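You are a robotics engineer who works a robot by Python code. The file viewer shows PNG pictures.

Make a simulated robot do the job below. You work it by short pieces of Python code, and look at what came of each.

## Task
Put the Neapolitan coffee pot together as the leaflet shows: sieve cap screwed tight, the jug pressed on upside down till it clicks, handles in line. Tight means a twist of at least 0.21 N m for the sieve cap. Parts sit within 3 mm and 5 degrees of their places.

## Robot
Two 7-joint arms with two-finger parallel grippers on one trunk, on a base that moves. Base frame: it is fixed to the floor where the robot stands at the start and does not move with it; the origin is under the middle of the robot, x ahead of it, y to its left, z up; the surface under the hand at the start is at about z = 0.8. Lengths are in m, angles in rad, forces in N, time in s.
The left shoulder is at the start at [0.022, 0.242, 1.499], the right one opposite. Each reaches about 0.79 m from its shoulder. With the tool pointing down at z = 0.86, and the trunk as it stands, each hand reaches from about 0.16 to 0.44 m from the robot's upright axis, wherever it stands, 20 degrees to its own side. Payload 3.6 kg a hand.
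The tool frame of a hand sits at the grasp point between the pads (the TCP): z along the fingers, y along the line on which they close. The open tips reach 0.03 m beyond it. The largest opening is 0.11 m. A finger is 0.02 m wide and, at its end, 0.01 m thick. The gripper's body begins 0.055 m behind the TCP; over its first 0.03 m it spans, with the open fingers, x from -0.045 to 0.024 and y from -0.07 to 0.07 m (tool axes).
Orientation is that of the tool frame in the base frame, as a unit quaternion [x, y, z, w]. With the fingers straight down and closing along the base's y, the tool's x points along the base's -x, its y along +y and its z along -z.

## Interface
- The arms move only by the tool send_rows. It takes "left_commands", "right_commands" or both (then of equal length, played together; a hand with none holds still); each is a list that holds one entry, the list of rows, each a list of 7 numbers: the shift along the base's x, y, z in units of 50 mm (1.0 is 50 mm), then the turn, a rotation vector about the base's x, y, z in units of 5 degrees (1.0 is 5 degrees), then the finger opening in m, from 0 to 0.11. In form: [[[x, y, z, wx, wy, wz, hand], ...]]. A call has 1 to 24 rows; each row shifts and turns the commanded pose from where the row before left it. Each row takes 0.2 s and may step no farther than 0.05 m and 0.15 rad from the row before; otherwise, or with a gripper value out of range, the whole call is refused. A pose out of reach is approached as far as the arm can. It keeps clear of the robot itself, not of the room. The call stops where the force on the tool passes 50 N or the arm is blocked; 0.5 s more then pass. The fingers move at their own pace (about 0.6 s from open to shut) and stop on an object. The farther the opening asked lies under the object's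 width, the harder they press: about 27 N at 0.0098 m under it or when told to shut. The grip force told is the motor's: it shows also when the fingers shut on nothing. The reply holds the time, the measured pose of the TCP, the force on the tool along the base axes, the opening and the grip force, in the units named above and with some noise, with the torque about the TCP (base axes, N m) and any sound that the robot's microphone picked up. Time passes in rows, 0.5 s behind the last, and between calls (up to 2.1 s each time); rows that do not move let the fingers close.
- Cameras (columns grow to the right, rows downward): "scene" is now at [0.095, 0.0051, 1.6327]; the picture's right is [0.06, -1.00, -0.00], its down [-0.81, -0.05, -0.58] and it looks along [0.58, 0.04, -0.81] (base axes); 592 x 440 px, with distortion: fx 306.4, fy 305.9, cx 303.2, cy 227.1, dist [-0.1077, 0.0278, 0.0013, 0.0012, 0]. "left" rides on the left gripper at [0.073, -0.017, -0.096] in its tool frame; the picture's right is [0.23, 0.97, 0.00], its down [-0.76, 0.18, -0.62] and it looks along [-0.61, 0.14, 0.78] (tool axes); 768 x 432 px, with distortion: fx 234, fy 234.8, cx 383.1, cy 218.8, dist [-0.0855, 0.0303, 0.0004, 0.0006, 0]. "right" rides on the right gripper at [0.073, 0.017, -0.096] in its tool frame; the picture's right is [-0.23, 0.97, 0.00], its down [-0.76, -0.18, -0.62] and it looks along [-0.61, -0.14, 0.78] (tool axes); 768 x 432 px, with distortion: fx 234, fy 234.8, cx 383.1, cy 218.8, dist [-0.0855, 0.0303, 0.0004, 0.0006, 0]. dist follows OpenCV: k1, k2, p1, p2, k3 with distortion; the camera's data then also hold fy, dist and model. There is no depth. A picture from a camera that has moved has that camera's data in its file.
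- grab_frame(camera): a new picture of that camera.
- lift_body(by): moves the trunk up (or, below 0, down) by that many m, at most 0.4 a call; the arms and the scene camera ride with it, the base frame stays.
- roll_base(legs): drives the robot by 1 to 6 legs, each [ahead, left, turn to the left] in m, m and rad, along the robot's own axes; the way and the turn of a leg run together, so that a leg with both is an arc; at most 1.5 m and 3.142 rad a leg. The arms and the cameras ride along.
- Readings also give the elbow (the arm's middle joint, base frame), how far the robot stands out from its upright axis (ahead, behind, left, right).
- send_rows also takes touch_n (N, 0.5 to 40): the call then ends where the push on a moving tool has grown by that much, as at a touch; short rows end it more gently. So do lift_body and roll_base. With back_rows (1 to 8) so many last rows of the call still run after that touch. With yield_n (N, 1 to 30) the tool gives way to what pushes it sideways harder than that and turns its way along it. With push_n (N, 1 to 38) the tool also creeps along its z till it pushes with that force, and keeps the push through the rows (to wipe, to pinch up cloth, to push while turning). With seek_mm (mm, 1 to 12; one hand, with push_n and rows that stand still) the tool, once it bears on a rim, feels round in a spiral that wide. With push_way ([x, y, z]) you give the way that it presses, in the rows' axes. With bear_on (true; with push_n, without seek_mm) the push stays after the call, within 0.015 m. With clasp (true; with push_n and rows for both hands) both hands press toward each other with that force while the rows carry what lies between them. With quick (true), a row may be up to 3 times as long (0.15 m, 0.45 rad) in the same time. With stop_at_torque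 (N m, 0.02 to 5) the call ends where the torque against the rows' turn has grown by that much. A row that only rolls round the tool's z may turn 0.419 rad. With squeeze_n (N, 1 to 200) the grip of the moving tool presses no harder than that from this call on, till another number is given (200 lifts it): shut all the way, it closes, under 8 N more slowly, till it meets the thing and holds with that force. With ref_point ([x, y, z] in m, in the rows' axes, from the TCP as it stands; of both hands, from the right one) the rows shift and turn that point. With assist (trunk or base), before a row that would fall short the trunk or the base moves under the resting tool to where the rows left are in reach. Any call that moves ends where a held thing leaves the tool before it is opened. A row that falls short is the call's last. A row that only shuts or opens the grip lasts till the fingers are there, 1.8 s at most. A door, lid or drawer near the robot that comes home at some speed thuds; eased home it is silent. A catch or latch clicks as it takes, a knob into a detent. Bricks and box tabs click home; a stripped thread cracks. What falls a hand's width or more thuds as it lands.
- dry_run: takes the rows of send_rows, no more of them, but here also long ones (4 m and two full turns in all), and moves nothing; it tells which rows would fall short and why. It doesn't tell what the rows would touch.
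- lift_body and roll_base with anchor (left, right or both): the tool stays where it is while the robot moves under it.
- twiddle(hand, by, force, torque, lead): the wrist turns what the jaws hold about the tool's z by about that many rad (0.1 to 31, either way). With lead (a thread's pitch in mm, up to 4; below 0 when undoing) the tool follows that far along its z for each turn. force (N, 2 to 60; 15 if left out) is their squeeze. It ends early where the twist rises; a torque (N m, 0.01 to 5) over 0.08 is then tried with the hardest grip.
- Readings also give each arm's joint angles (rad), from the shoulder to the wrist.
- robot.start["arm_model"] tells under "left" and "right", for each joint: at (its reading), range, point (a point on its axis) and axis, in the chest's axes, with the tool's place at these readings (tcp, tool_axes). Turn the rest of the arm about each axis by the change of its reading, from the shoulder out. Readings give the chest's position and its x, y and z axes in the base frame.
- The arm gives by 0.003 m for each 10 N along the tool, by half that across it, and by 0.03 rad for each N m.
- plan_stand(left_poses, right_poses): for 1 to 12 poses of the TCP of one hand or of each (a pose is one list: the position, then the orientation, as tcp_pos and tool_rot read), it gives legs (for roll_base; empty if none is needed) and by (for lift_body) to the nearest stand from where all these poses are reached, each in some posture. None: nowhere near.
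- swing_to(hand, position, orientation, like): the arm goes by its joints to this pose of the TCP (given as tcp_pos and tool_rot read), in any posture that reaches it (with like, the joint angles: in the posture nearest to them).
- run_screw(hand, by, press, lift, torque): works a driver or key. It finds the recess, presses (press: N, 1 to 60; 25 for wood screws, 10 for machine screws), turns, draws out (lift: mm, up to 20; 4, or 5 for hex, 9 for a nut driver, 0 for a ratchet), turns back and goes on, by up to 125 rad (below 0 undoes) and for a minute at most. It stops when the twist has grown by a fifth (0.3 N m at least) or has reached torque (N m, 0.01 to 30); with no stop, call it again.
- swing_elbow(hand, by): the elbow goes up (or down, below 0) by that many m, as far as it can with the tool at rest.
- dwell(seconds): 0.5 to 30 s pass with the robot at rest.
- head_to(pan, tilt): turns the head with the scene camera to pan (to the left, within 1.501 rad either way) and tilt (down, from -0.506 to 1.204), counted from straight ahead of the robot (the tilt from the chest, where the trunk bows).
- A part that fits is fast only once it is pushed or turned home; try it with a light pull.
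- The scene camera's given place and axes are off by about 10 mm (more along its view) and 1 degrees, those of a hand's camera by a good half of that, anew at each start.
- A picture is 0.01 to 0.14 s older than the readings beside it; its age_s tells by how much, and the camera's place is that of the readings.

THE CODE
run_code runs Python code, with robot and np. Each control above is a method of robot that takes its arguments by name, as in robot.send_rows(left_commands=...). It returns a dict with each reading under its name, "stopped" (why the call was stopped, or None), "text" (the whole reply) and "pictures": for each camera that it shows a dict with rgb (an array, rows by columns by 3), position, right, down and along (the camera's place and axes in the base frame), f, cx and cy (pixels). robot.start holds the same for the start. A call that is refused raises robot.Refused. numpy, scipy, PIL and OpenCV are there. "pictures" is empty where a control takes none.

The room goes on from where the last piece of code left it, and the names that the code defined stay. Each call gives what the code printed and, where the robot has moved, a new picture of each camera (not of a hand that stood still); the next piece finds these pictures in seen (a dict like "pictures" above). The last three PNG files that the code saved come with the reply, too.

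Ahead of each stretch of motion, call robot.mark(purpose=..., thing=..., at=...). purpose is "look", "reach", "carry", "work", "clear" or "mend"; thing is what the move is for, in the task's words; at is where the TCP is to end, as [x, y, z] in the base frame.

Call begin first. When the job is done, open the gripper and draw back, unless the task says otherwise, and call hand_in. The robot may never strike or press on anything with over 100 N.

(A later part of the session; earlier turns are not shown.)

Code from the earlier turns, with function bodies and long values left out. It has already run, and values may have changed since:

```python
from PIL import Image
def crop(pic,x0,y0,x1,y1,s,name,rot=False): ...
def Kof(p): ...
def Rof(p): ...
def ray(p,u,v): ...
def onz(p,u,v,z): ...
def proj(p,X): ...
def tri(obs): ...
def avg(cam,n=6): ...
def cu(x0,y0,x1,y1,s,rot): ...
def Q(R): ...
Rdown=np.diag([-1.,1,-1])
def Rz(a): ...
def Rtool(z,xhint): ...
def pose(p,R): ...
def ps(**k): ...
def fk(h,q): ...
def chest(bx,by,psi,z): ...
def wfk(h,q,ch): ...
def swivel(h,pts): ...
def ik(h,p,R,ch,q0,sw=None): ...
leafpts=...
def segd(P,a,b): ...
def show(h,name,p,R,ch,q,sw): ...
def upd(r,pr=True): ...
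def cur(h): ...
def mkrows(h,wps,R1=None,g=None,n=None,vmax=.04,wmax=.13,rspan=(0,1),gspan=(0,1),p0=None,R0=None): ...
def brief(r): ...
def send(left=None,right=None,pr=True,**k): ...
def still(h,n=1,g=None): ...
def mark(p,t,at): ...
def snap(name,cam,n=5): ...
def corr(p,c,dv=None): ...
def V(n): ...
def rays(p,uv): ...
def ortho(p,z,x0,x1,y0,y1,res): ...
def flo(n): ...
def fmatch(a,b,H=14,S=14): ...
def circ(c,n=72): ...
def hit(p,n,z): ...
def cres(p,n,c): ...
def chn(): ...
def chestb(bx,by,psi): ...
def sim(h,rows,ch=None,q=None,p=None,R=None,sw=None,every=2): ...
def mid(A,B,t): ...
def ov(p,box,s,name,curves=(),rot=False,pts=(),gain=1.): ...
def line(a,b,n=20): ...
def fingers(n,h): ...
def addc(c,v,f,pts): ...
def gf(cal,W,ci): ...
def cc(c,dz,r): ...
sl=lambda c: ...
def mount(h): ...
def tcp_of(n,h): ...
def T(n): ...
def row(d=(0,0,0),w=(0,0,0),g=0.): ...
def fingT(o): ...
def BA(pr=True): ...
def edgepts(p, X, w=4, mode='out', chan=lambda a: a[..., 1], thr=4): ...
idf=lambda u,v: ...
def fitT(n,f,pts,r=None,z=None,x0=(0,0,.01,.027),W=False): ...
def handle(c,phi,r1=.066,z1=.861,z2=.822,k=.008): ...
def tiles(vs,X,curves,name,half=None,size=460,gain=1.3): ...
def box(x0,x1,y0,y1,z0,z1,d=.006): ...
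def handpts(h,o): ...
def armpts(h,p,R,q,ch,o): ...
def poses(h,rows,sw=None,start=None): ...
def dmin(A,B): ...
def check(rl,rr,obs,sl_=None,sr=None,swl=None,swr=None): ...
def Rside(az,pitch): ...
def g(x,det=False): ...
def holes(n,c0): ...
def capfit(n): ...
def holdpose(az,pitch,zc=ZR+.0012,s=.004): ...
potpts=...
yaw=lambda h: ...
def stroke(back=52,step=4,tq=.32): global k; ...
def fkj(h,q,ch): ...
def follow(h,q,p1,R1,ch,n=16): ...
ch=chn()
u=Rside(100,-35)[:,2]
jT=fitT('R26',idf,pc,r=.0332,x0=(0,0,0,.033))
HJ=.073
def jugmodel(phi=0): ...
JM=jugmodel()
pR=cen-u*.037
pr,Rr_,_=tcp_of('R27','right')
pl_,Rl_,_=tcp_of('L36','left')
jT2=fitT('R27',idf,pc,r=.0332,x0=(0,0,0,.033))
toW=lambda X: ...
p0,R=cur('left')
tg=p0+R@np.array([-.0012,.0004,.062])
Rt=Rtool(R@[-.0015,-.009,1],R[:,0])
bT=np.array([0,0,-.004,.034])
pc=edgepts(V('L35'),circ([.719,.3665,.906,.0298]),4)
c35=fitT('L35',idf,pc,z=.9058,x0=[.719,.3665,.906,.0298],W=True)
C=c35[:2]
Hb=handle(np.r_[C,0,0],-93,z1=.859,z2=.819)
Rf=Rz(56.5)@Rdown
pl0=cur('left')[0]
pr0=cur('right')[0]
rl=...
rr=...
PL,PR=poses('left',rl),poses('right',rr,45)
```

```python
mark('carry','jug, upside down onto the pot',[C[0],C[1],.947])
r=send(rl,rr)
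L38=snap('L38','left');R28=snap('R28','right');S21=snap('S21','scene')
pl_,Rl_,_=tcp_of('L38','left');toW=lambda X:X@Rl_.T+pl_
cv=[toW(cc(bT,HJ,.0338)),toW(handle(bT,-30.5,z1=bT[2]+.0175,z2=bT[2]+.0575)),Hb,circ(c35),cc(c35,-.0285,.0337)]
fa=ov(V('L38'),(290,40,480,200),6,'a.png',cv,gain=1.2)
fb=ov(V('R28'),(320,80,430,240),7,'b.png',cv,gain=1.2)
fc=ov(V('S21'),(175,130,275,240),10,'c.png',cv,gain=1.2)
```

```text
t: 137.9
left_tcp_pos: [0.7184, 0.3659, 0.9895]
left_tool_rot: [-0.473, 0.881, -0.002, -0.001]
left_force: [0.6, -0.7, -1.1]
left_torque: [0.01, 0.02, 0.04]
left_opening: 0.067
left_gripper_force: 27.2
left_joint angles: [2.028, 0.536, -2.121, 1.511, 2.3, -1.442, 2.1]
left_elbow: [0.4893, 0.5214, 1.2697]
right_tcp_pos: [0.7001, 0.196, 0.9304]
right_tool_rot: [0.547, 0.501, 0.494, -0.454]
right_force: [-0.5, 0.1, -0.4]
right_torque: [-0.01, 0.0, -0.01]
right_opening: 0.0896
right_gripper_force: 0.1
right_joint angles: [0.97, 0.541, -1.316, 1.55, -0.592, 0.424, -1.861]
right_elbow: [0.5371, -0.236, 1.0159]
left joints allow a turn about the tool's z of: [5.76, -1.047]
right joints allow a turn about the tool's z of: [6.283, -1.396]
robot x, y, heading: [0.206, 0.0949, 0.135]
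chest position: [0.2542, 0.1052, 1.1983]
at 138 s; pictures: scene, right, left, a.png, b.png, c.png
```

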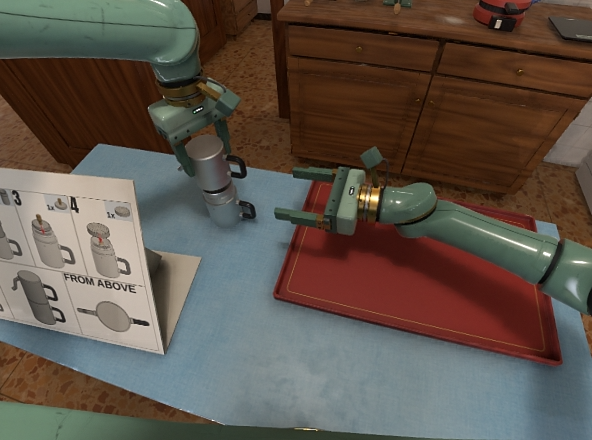

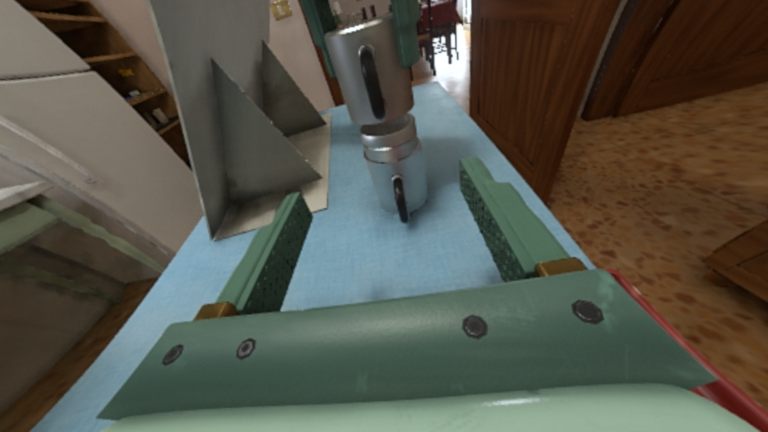

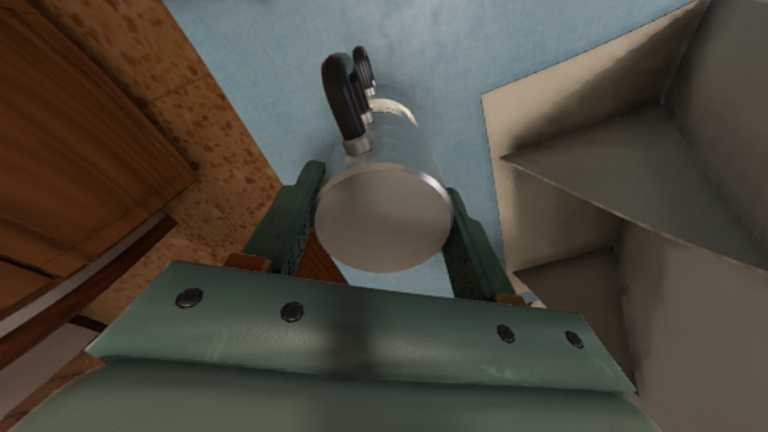

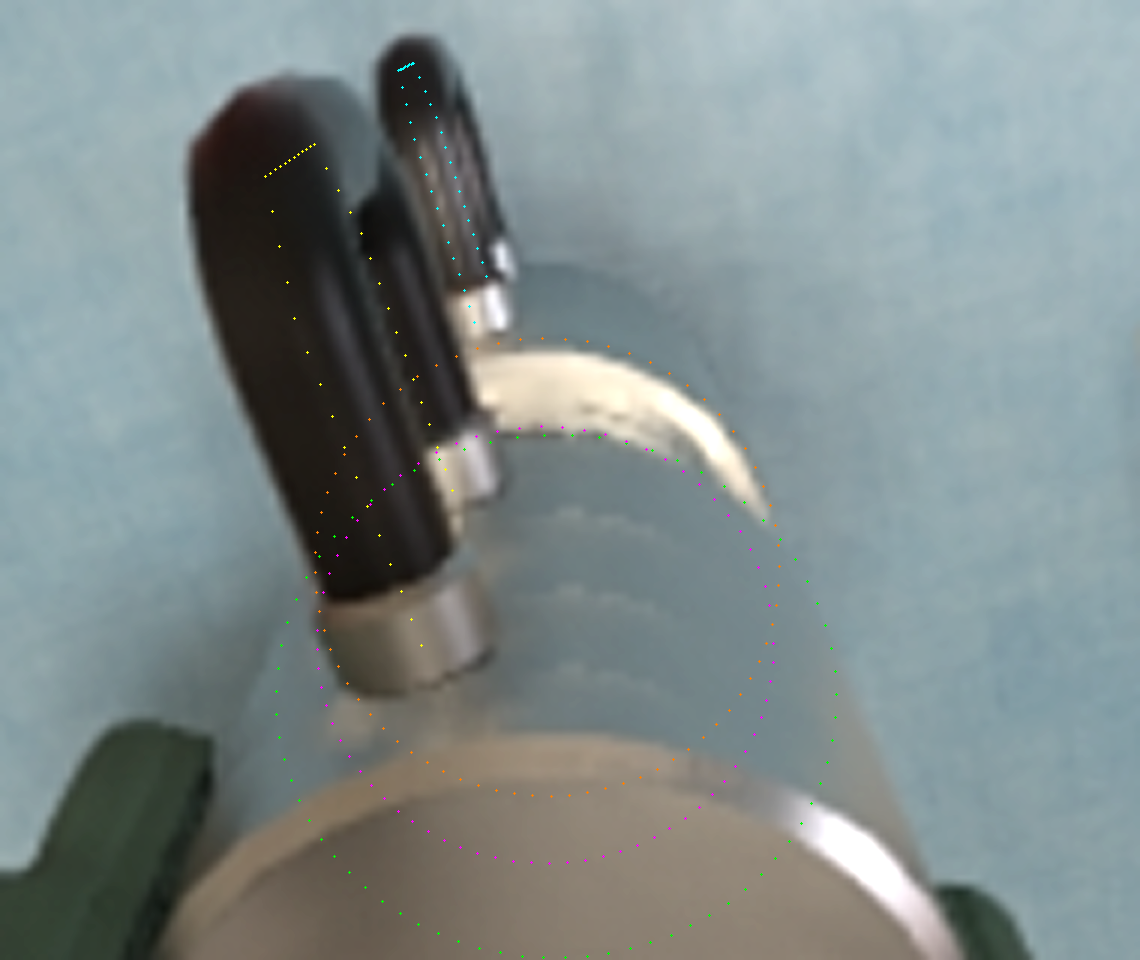

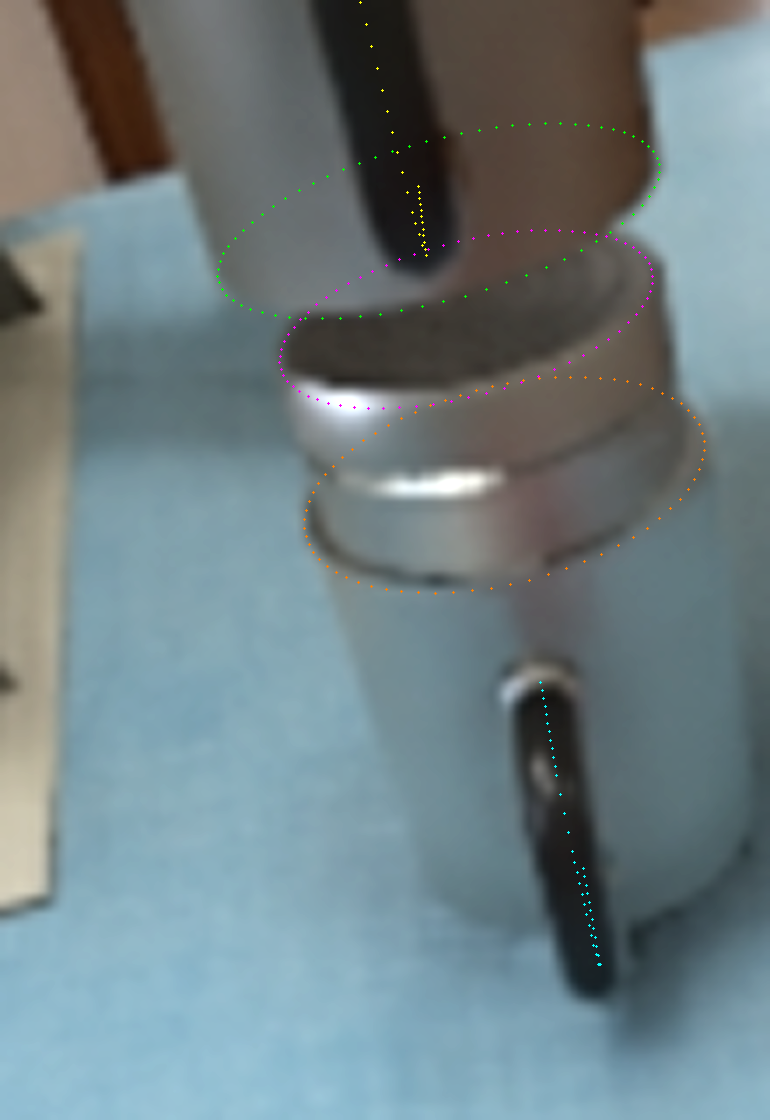

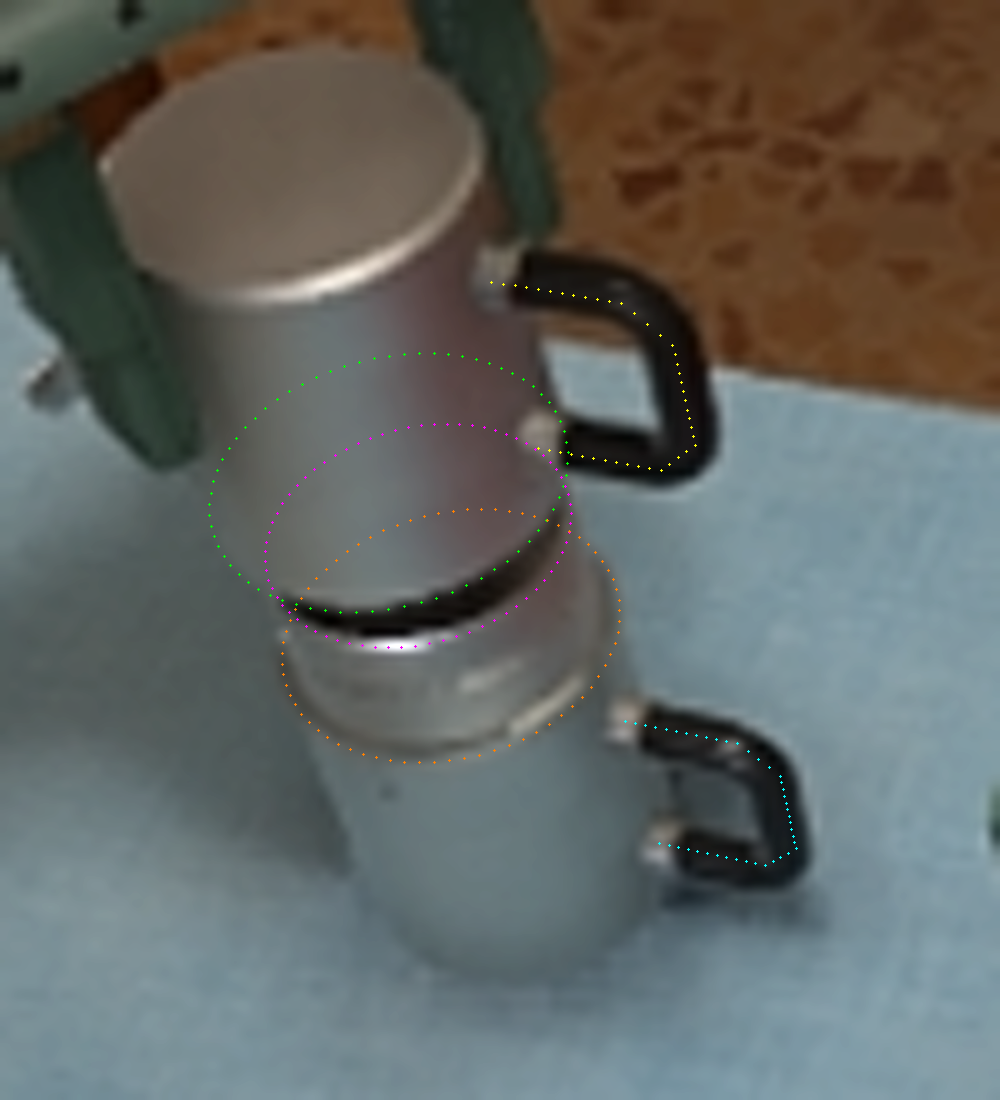

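```python
G=.05
r=send([row([.0006,0,-.005],w=(0,0,-.6),g=G)]+[row([0,0,-.005],g=G)]*5+[row([0,0,-.004],g=G)]*5,touch_n=6)
R29=snap('R29','right');S22=snap('S22','scene',3);L39=snap('L39','left',3)
fb=ov(V('R29'),(320,80,440,230),7,'b.png',[],gain=1.3)
fc=ov(V('S22'),(180,140,275,240),10,'c.png',[],gain=1.3)
```

```text
t: 140.7
left_tcp_pos: [0.7181, 0.3643, 0.9467]
left_tool_rot: [-0.468, 0.884, 0.001, 0.001]
left_force: [0.7, 1.1, -0.9]
left_torque: [0.12, 0.0, -0.01]
left_opening: 0.067
left_gripper_force: 27.0
left_joint angles: [1.936, 0.522, -2.128, 1.489, 2.206, -1.365, 2.08]
left_elbow: [0.4978, 0.5204, 1.2446]
right_tcp_pos: [0.6999, 0.1957, 0.9305]
right_tool_rot: [0.547, 0.501, 0.494, -0.453]
right_force: [0.7, 0.6, -0.3]
right_torque: [0.0, 0.02, -0.01]
right_opening: 0.0896
right_gripper_force: 0.2
right_joint angles: [0.97, 0.541, -1.316, 1.552, -0.592, 0.424, -1.861]
right_elbow: [0.5371, -0.236, 1.0159]
left joints allow a turn about the tool's z of: [5.411, -1.222]
robot x, y, heading: [0.2061, 0.0949, 0.135]
chest position: [0.254, 0.1051, 1.1982]
heard: snap
stopped in row 11 (left hand): the force on the tool changed by as much as was asked; the commanded pose now lies on the row's line, as far along as the tool got
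at 141 s; pictures: scene, left, b.png, c.png
```

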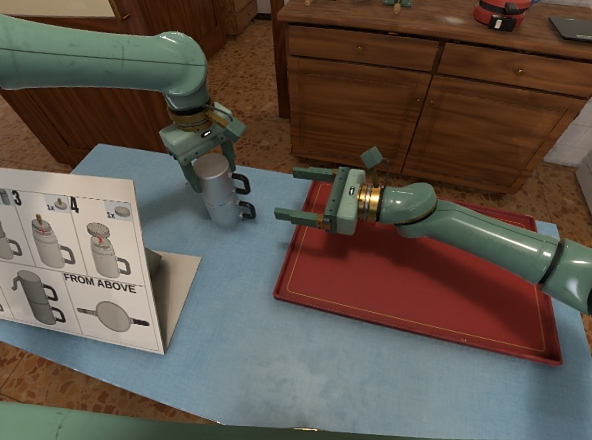

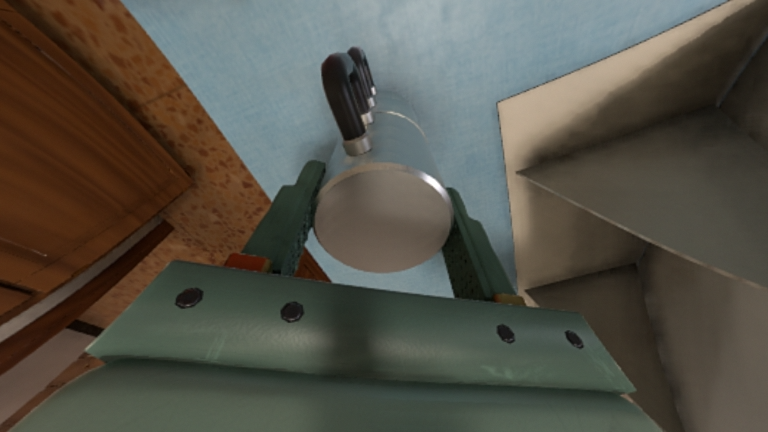

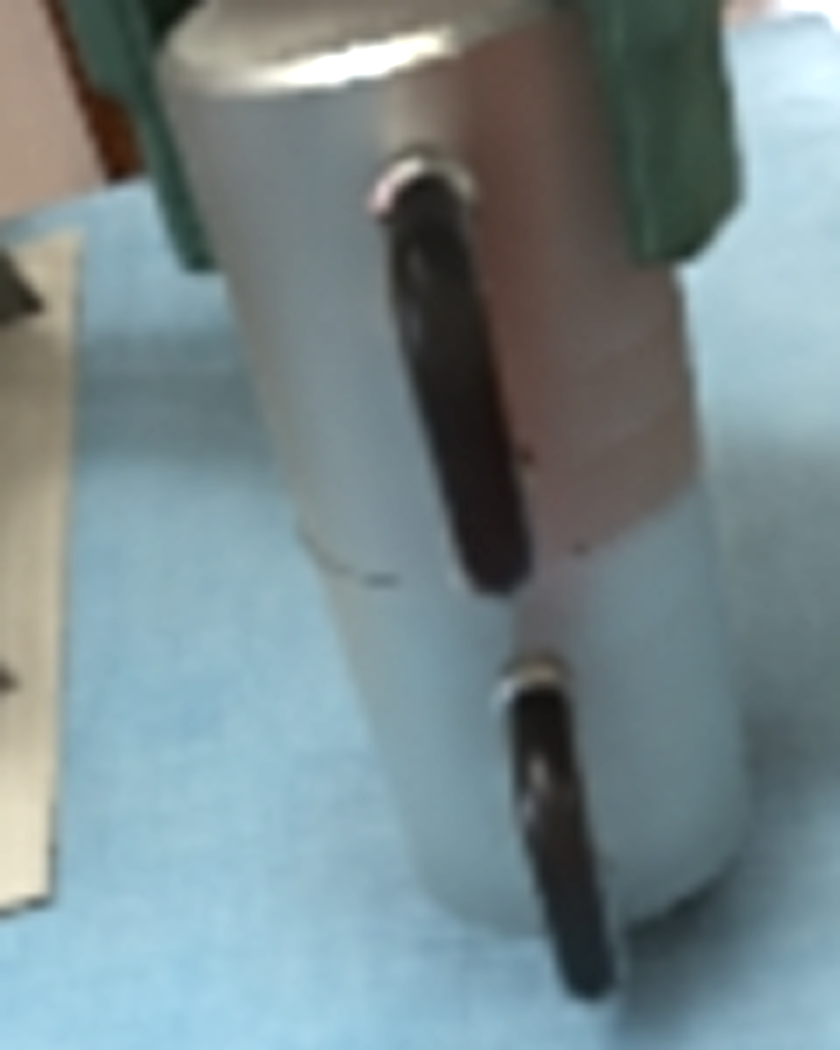

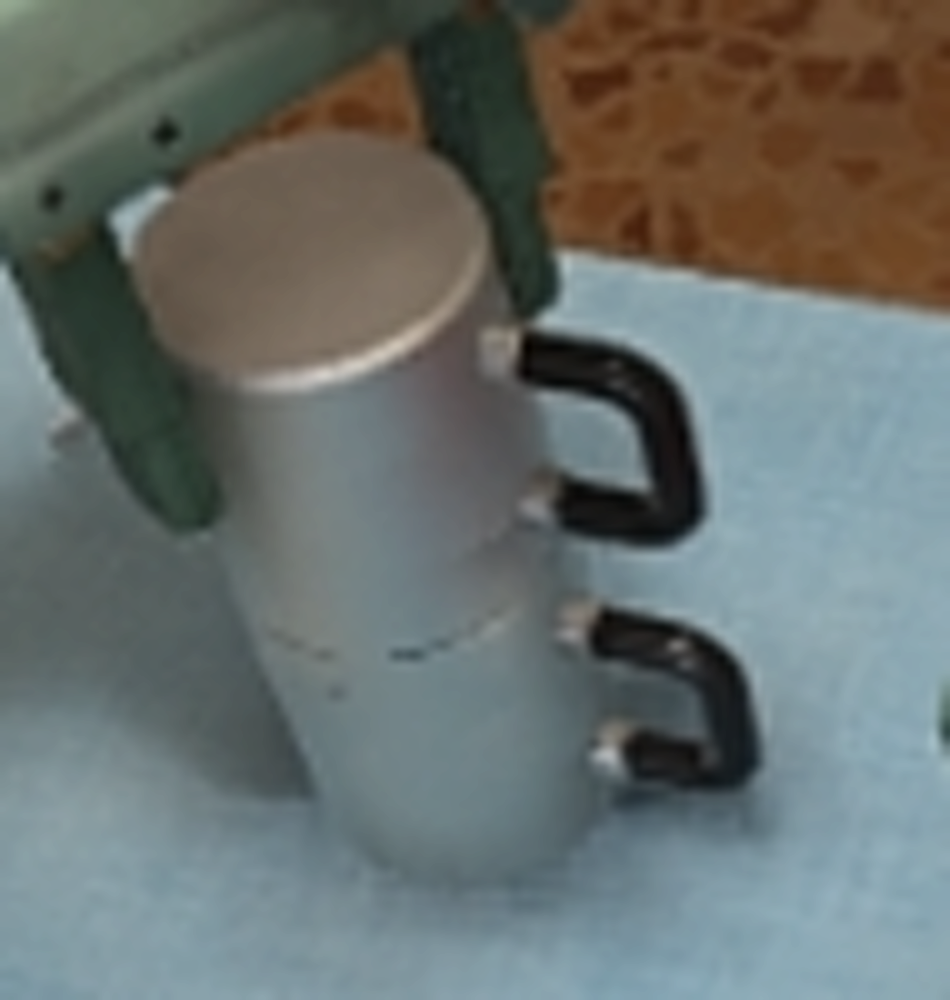

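```python
mark('work','press the jug home and try it with a light pull',cur('left')[0])
r=send([row([0,0,-.004],g=G),row([0,0,-.004],g=G)]+still('left',2,G),pr=False);print(r['left_tcp_pos'],r['left_mean force'],r['left_elbow'],[l for l in r['text'].split('\n') if 'heard' in l or 'leant' in l])
R30=snap('R30','right',6);L40=snap('L40','left',4)
r=send([row([0,0,.006],g=G),row([0,0,.0045],g=G)]+still('left',4,G))
R31=snap('R31','right',6);L42=snap('L42','left',4);S23=snap('S23','scene',4)
Image.fromarray(np.hstack([ov(V(n),(355,135,435,228),9,None,gain=1.4) for n in['R30','R31']])).save('a.png')
Image.fromarray(np.hstack([ov(V(n),(345,40,440,150),7,None,gain=1.3) for n in['L40','L42']])).save('b.png')
```

```text
[0.7184, 0.3641, 0.9466] [-2.17, -0.67, 14.12] [0.4993, 0.518, 1.2448] []
t: 143.0
left_tcp_pos: [0.7187, 0.3663, 0.949]
left_tool_rot: [-0.468, 0.884, 0.0, 0.001]
left_force: [-0.4, 1.0, -3.3]
left_mean force: [-0.03, 0.32, -3.31]
left_torque: [0.01, 0.0, -0.02]
left_opening: 0.067
left_gripper_force: 26.9
left_joint angles: [1.941, 0.524, -2.122, 1.489, 2.213, -1.372, 2.08]
left_elbow: [0.4958, 0.5199, 1.246]
right_tcp_pos: [0.6991, 0.196, 0.9307]
right_tool_rot: [0.548, 0.501, 0.494, -0.453]
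right_force: [0.0, 0.6, 0.0]
right_mean force: [0.04, 0.29, -0.07]
right_torque: [-0.01, 0.0, 0.0]
right_opening: 0.0896
right_gripper_force: 0.1
right_joint angles: [0.97, 0.543, -1.316, 1.552, -0.592, 0.424, -1.861]
right_elbow: [0.5376, -0.2353, 1.0124]
left joints allow a turn about the tool's z of: [5.411, -1.222]
robot x, y, heading: [0.206, 0.0949, 0.135]
chest position: [0.2552, 0.1066, 1.1999]
at 143 s; pictures: scene, left, a.png, b.png
```

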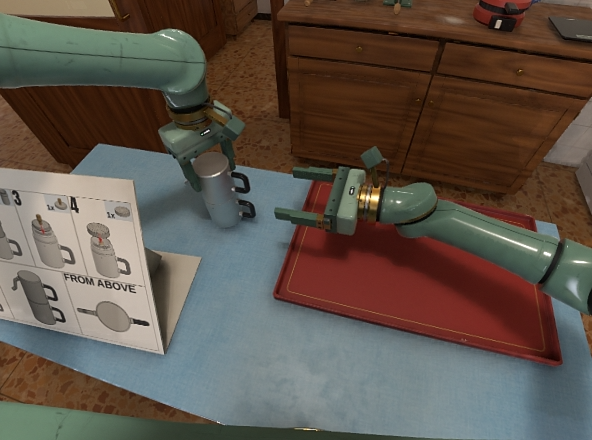

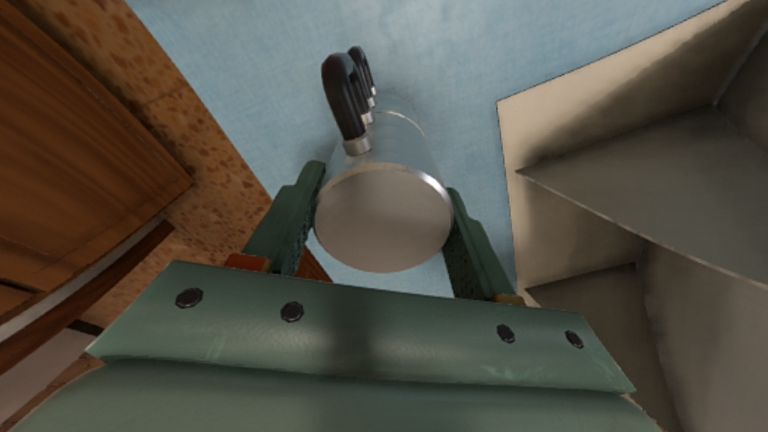

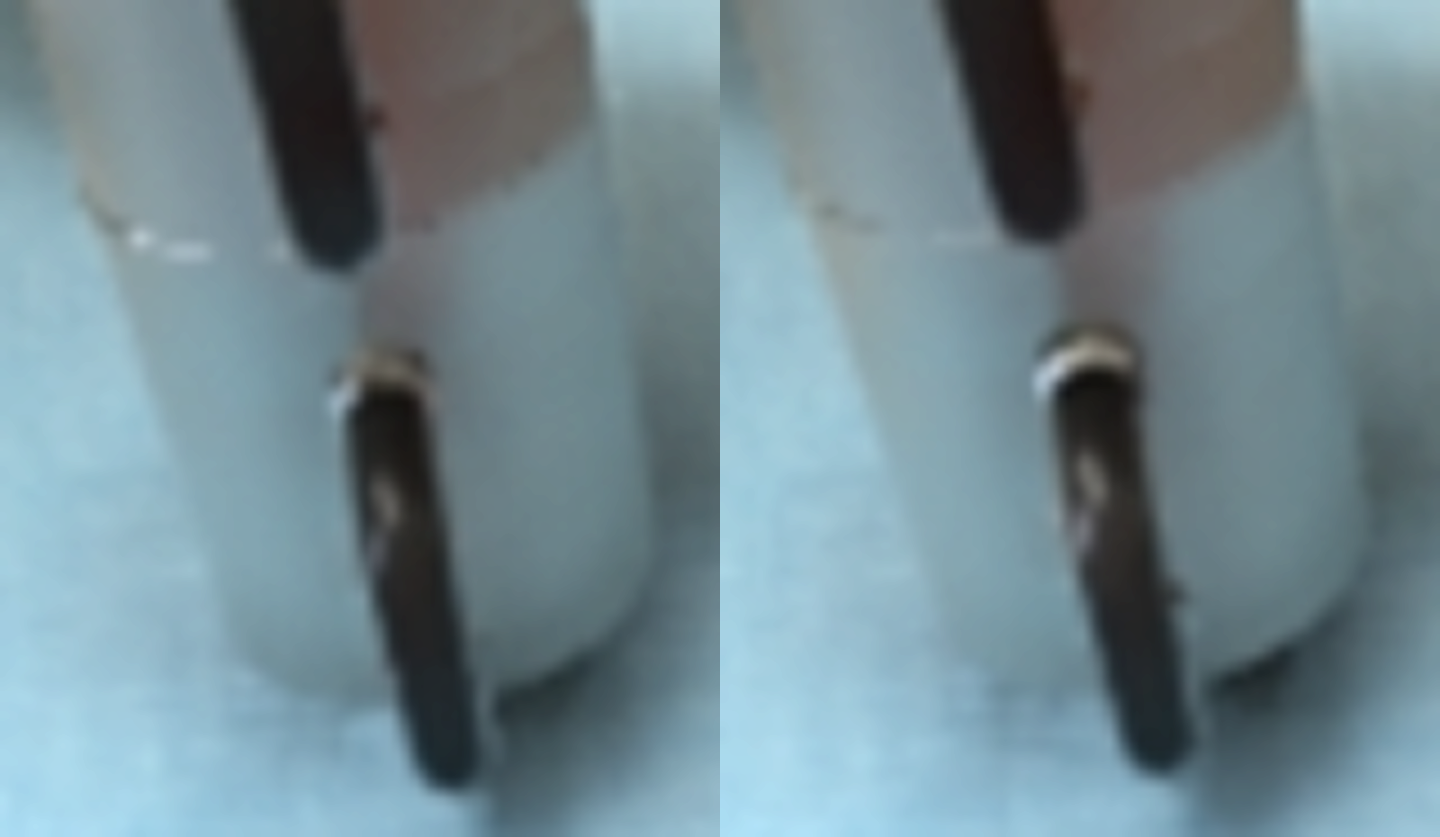

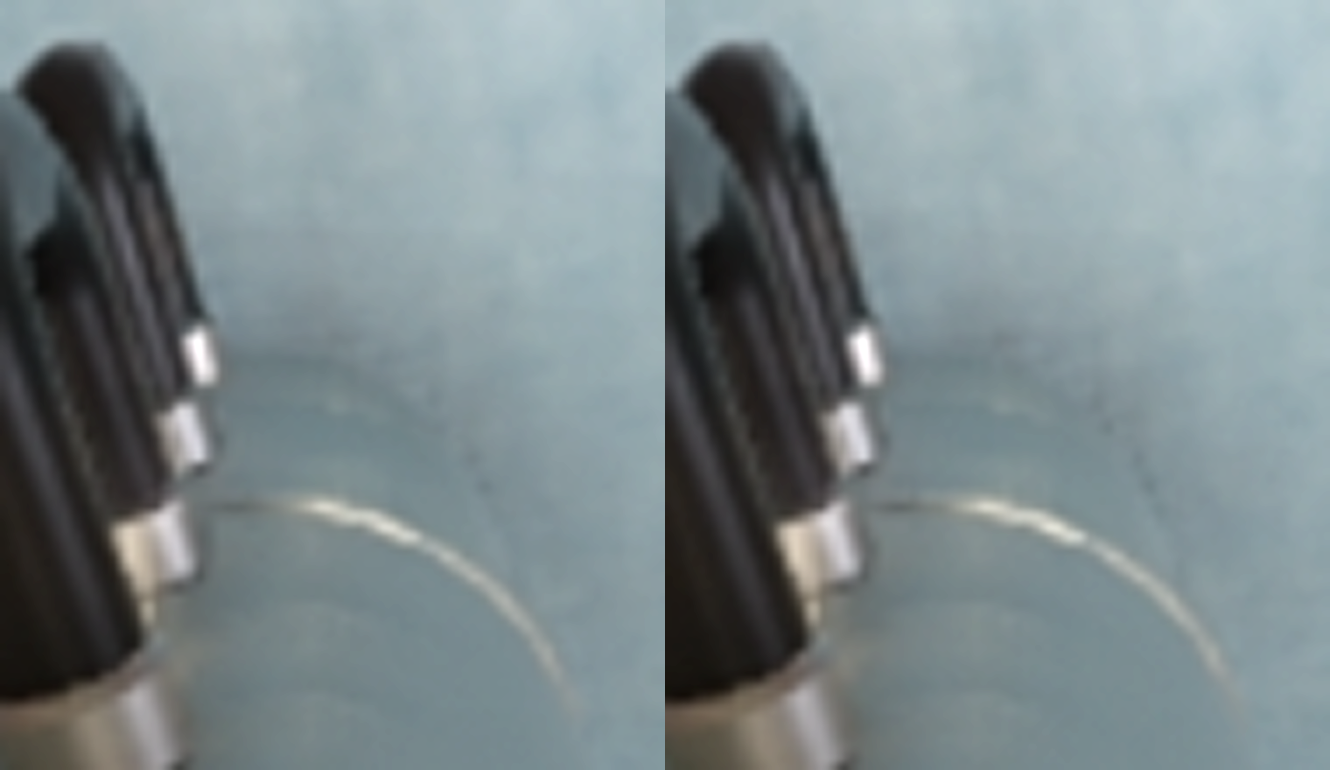

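```python
r=send([row([0,0,-.003],g=G),row(g=G)],pr=False);print(r['left_tcp_pos'],r['left_force'])
pl0=cur('left')[0];mark('clear','coffee pot',[.70,.33,1.09])
rl=[row(g=.09)]+mkrows('left',[pl0+[0,0,.055],[.70,.33,1.09]],g=.09,gspan=(0,.001),n=7)
rr=[row(g=.09)]+mkrows('right',[[.685,.12,.975]],n=7)
r=send(rl,rr)
S24=snap('S24','scene');L43=snap('L43','left');R32=snap('R32','right')
top=np.r_[C,.949,.0335];Hb=handle(top,-94,z1=.859,z2=.819);Ht=handle(top,-94,z1=.933,z2=.893)
tiles(['S24','L43','R32'],np.vstack([circ(top),Hb,Ht]),[circ(top),Hb,Ht],'a.png')
Image.fromarray(np.hstack([ov(V(n),(0,160,210,360),3,None) for n in['S13','S24']])).save('b.png')
```

```text
[0.7183, 0.3659, 0.9466] [0.9, -0.5, -2.4]
t: 146.0
left_tcp_pos: [0.7017, 0.33, 1.0908]
left_tool_rot: [-0.468, 0.884, 0.0, 0.002]
left_force: [-0.1, 0.4, 0.6]
left_torque: [0.03, -0.01, -0.03]
left_opening: 0.0899
left_gripper_force: 0.1
left_joint angles: [2.225, 0.494, -2.066, 1.56, 2.519, -1.632, 2.227]
left_elbow: [0.4783, 0.5085, 1.3298]
right_tcp_pos: [0.6848, 0.1204, 0.9756]
right_tool_rot: [0.548, 0.501, 0.493, -0.453]
right_force: [0.5, 0.3, 0.4]
right_torque: [-0.03, -0.02, 0.0]
right_opening: 0.0896
right_gripper_force: 0.1
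right_joint angles: [0.988, 0.812, -1.285, 1.806, -0.579, 0.442, -1.787]
right_elbow: [0.5185, -0.3114, 1.0492]
left joints allow a turn about the tool's z of: [6.109, -1.047]
right joints allow a turn about the tool's z of: [6.283, -1.571]
robot x, y, heading: [0.206, 0.0949, 0.135]
chest position: [0.2549, 0.1062, 1.2]
at 146 s; pictures: scene, right, left, a.png, b.png
```

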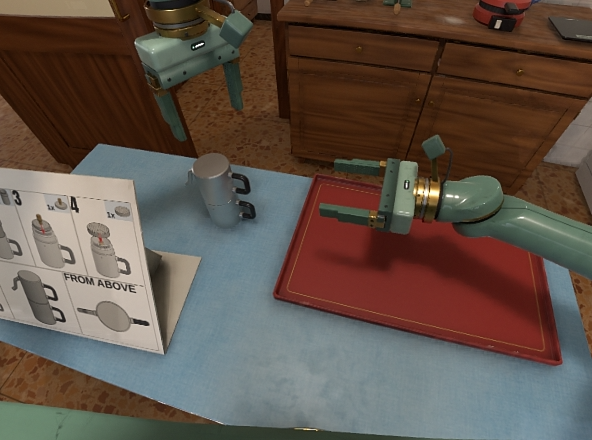

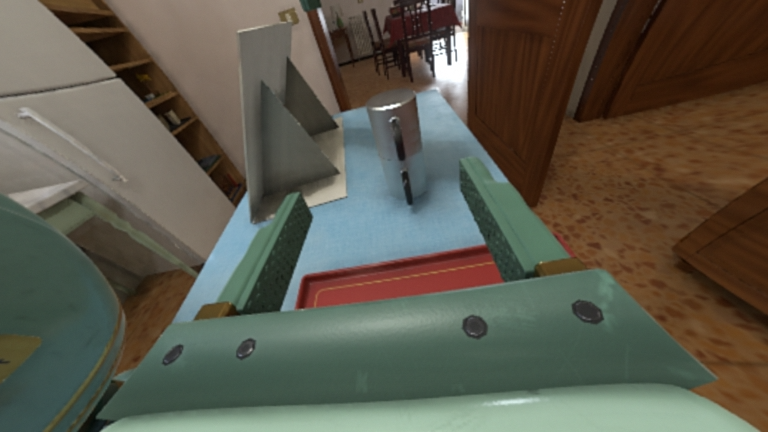

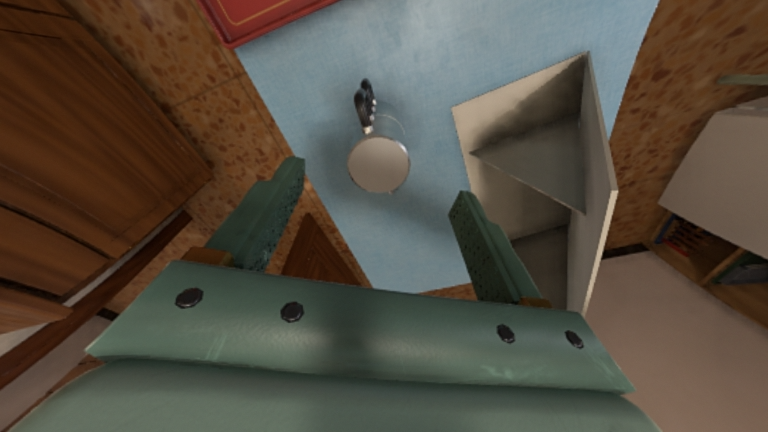

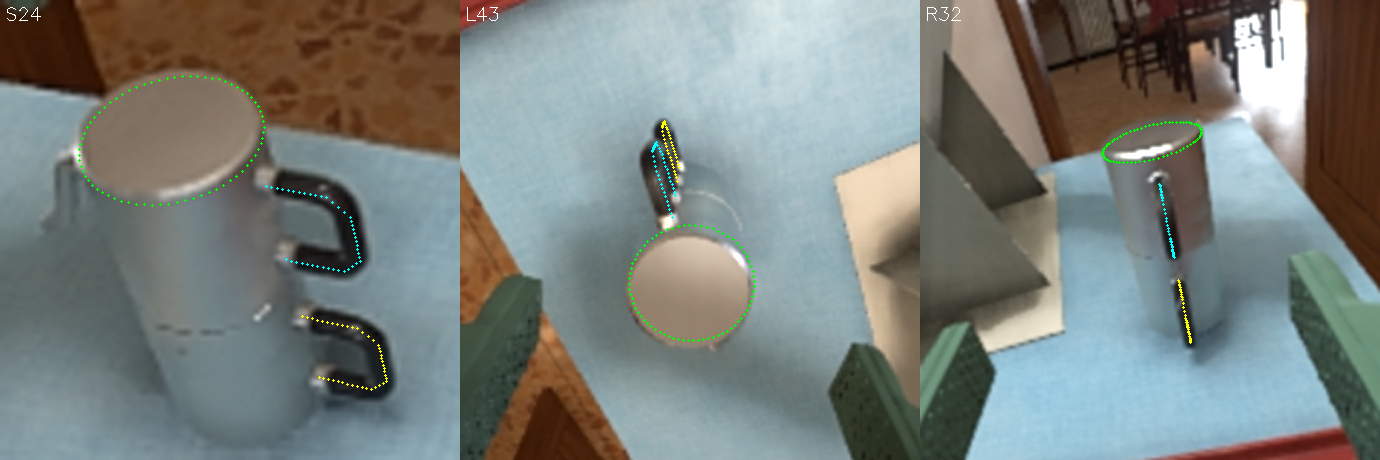

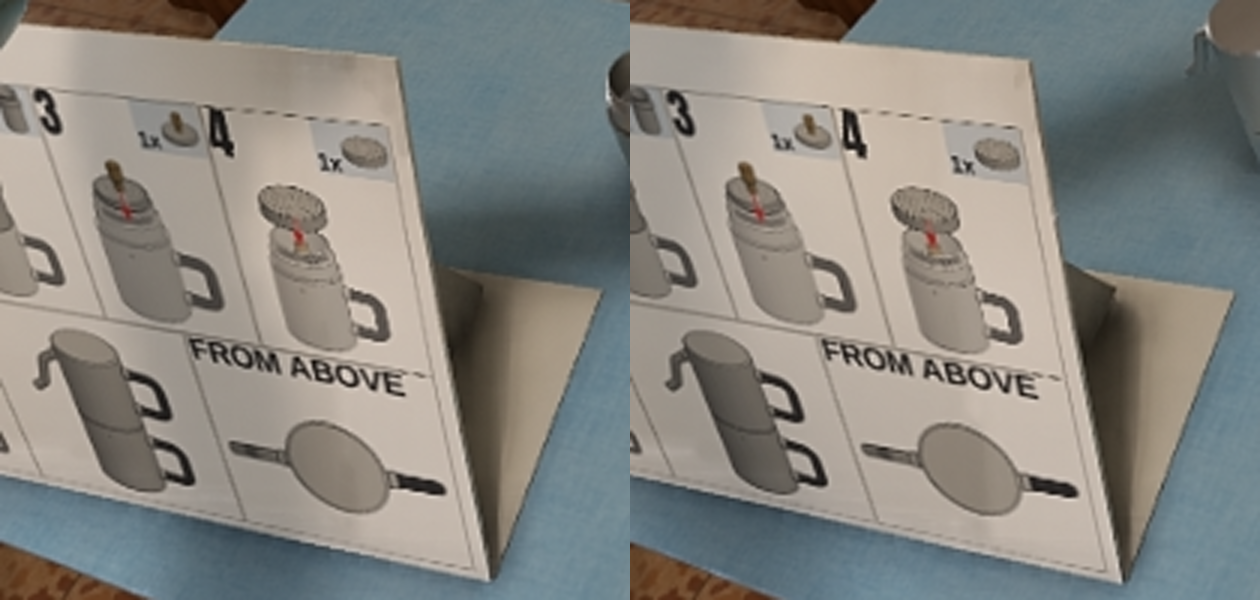

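Request:
hand_in()

```text
Handed in.
```

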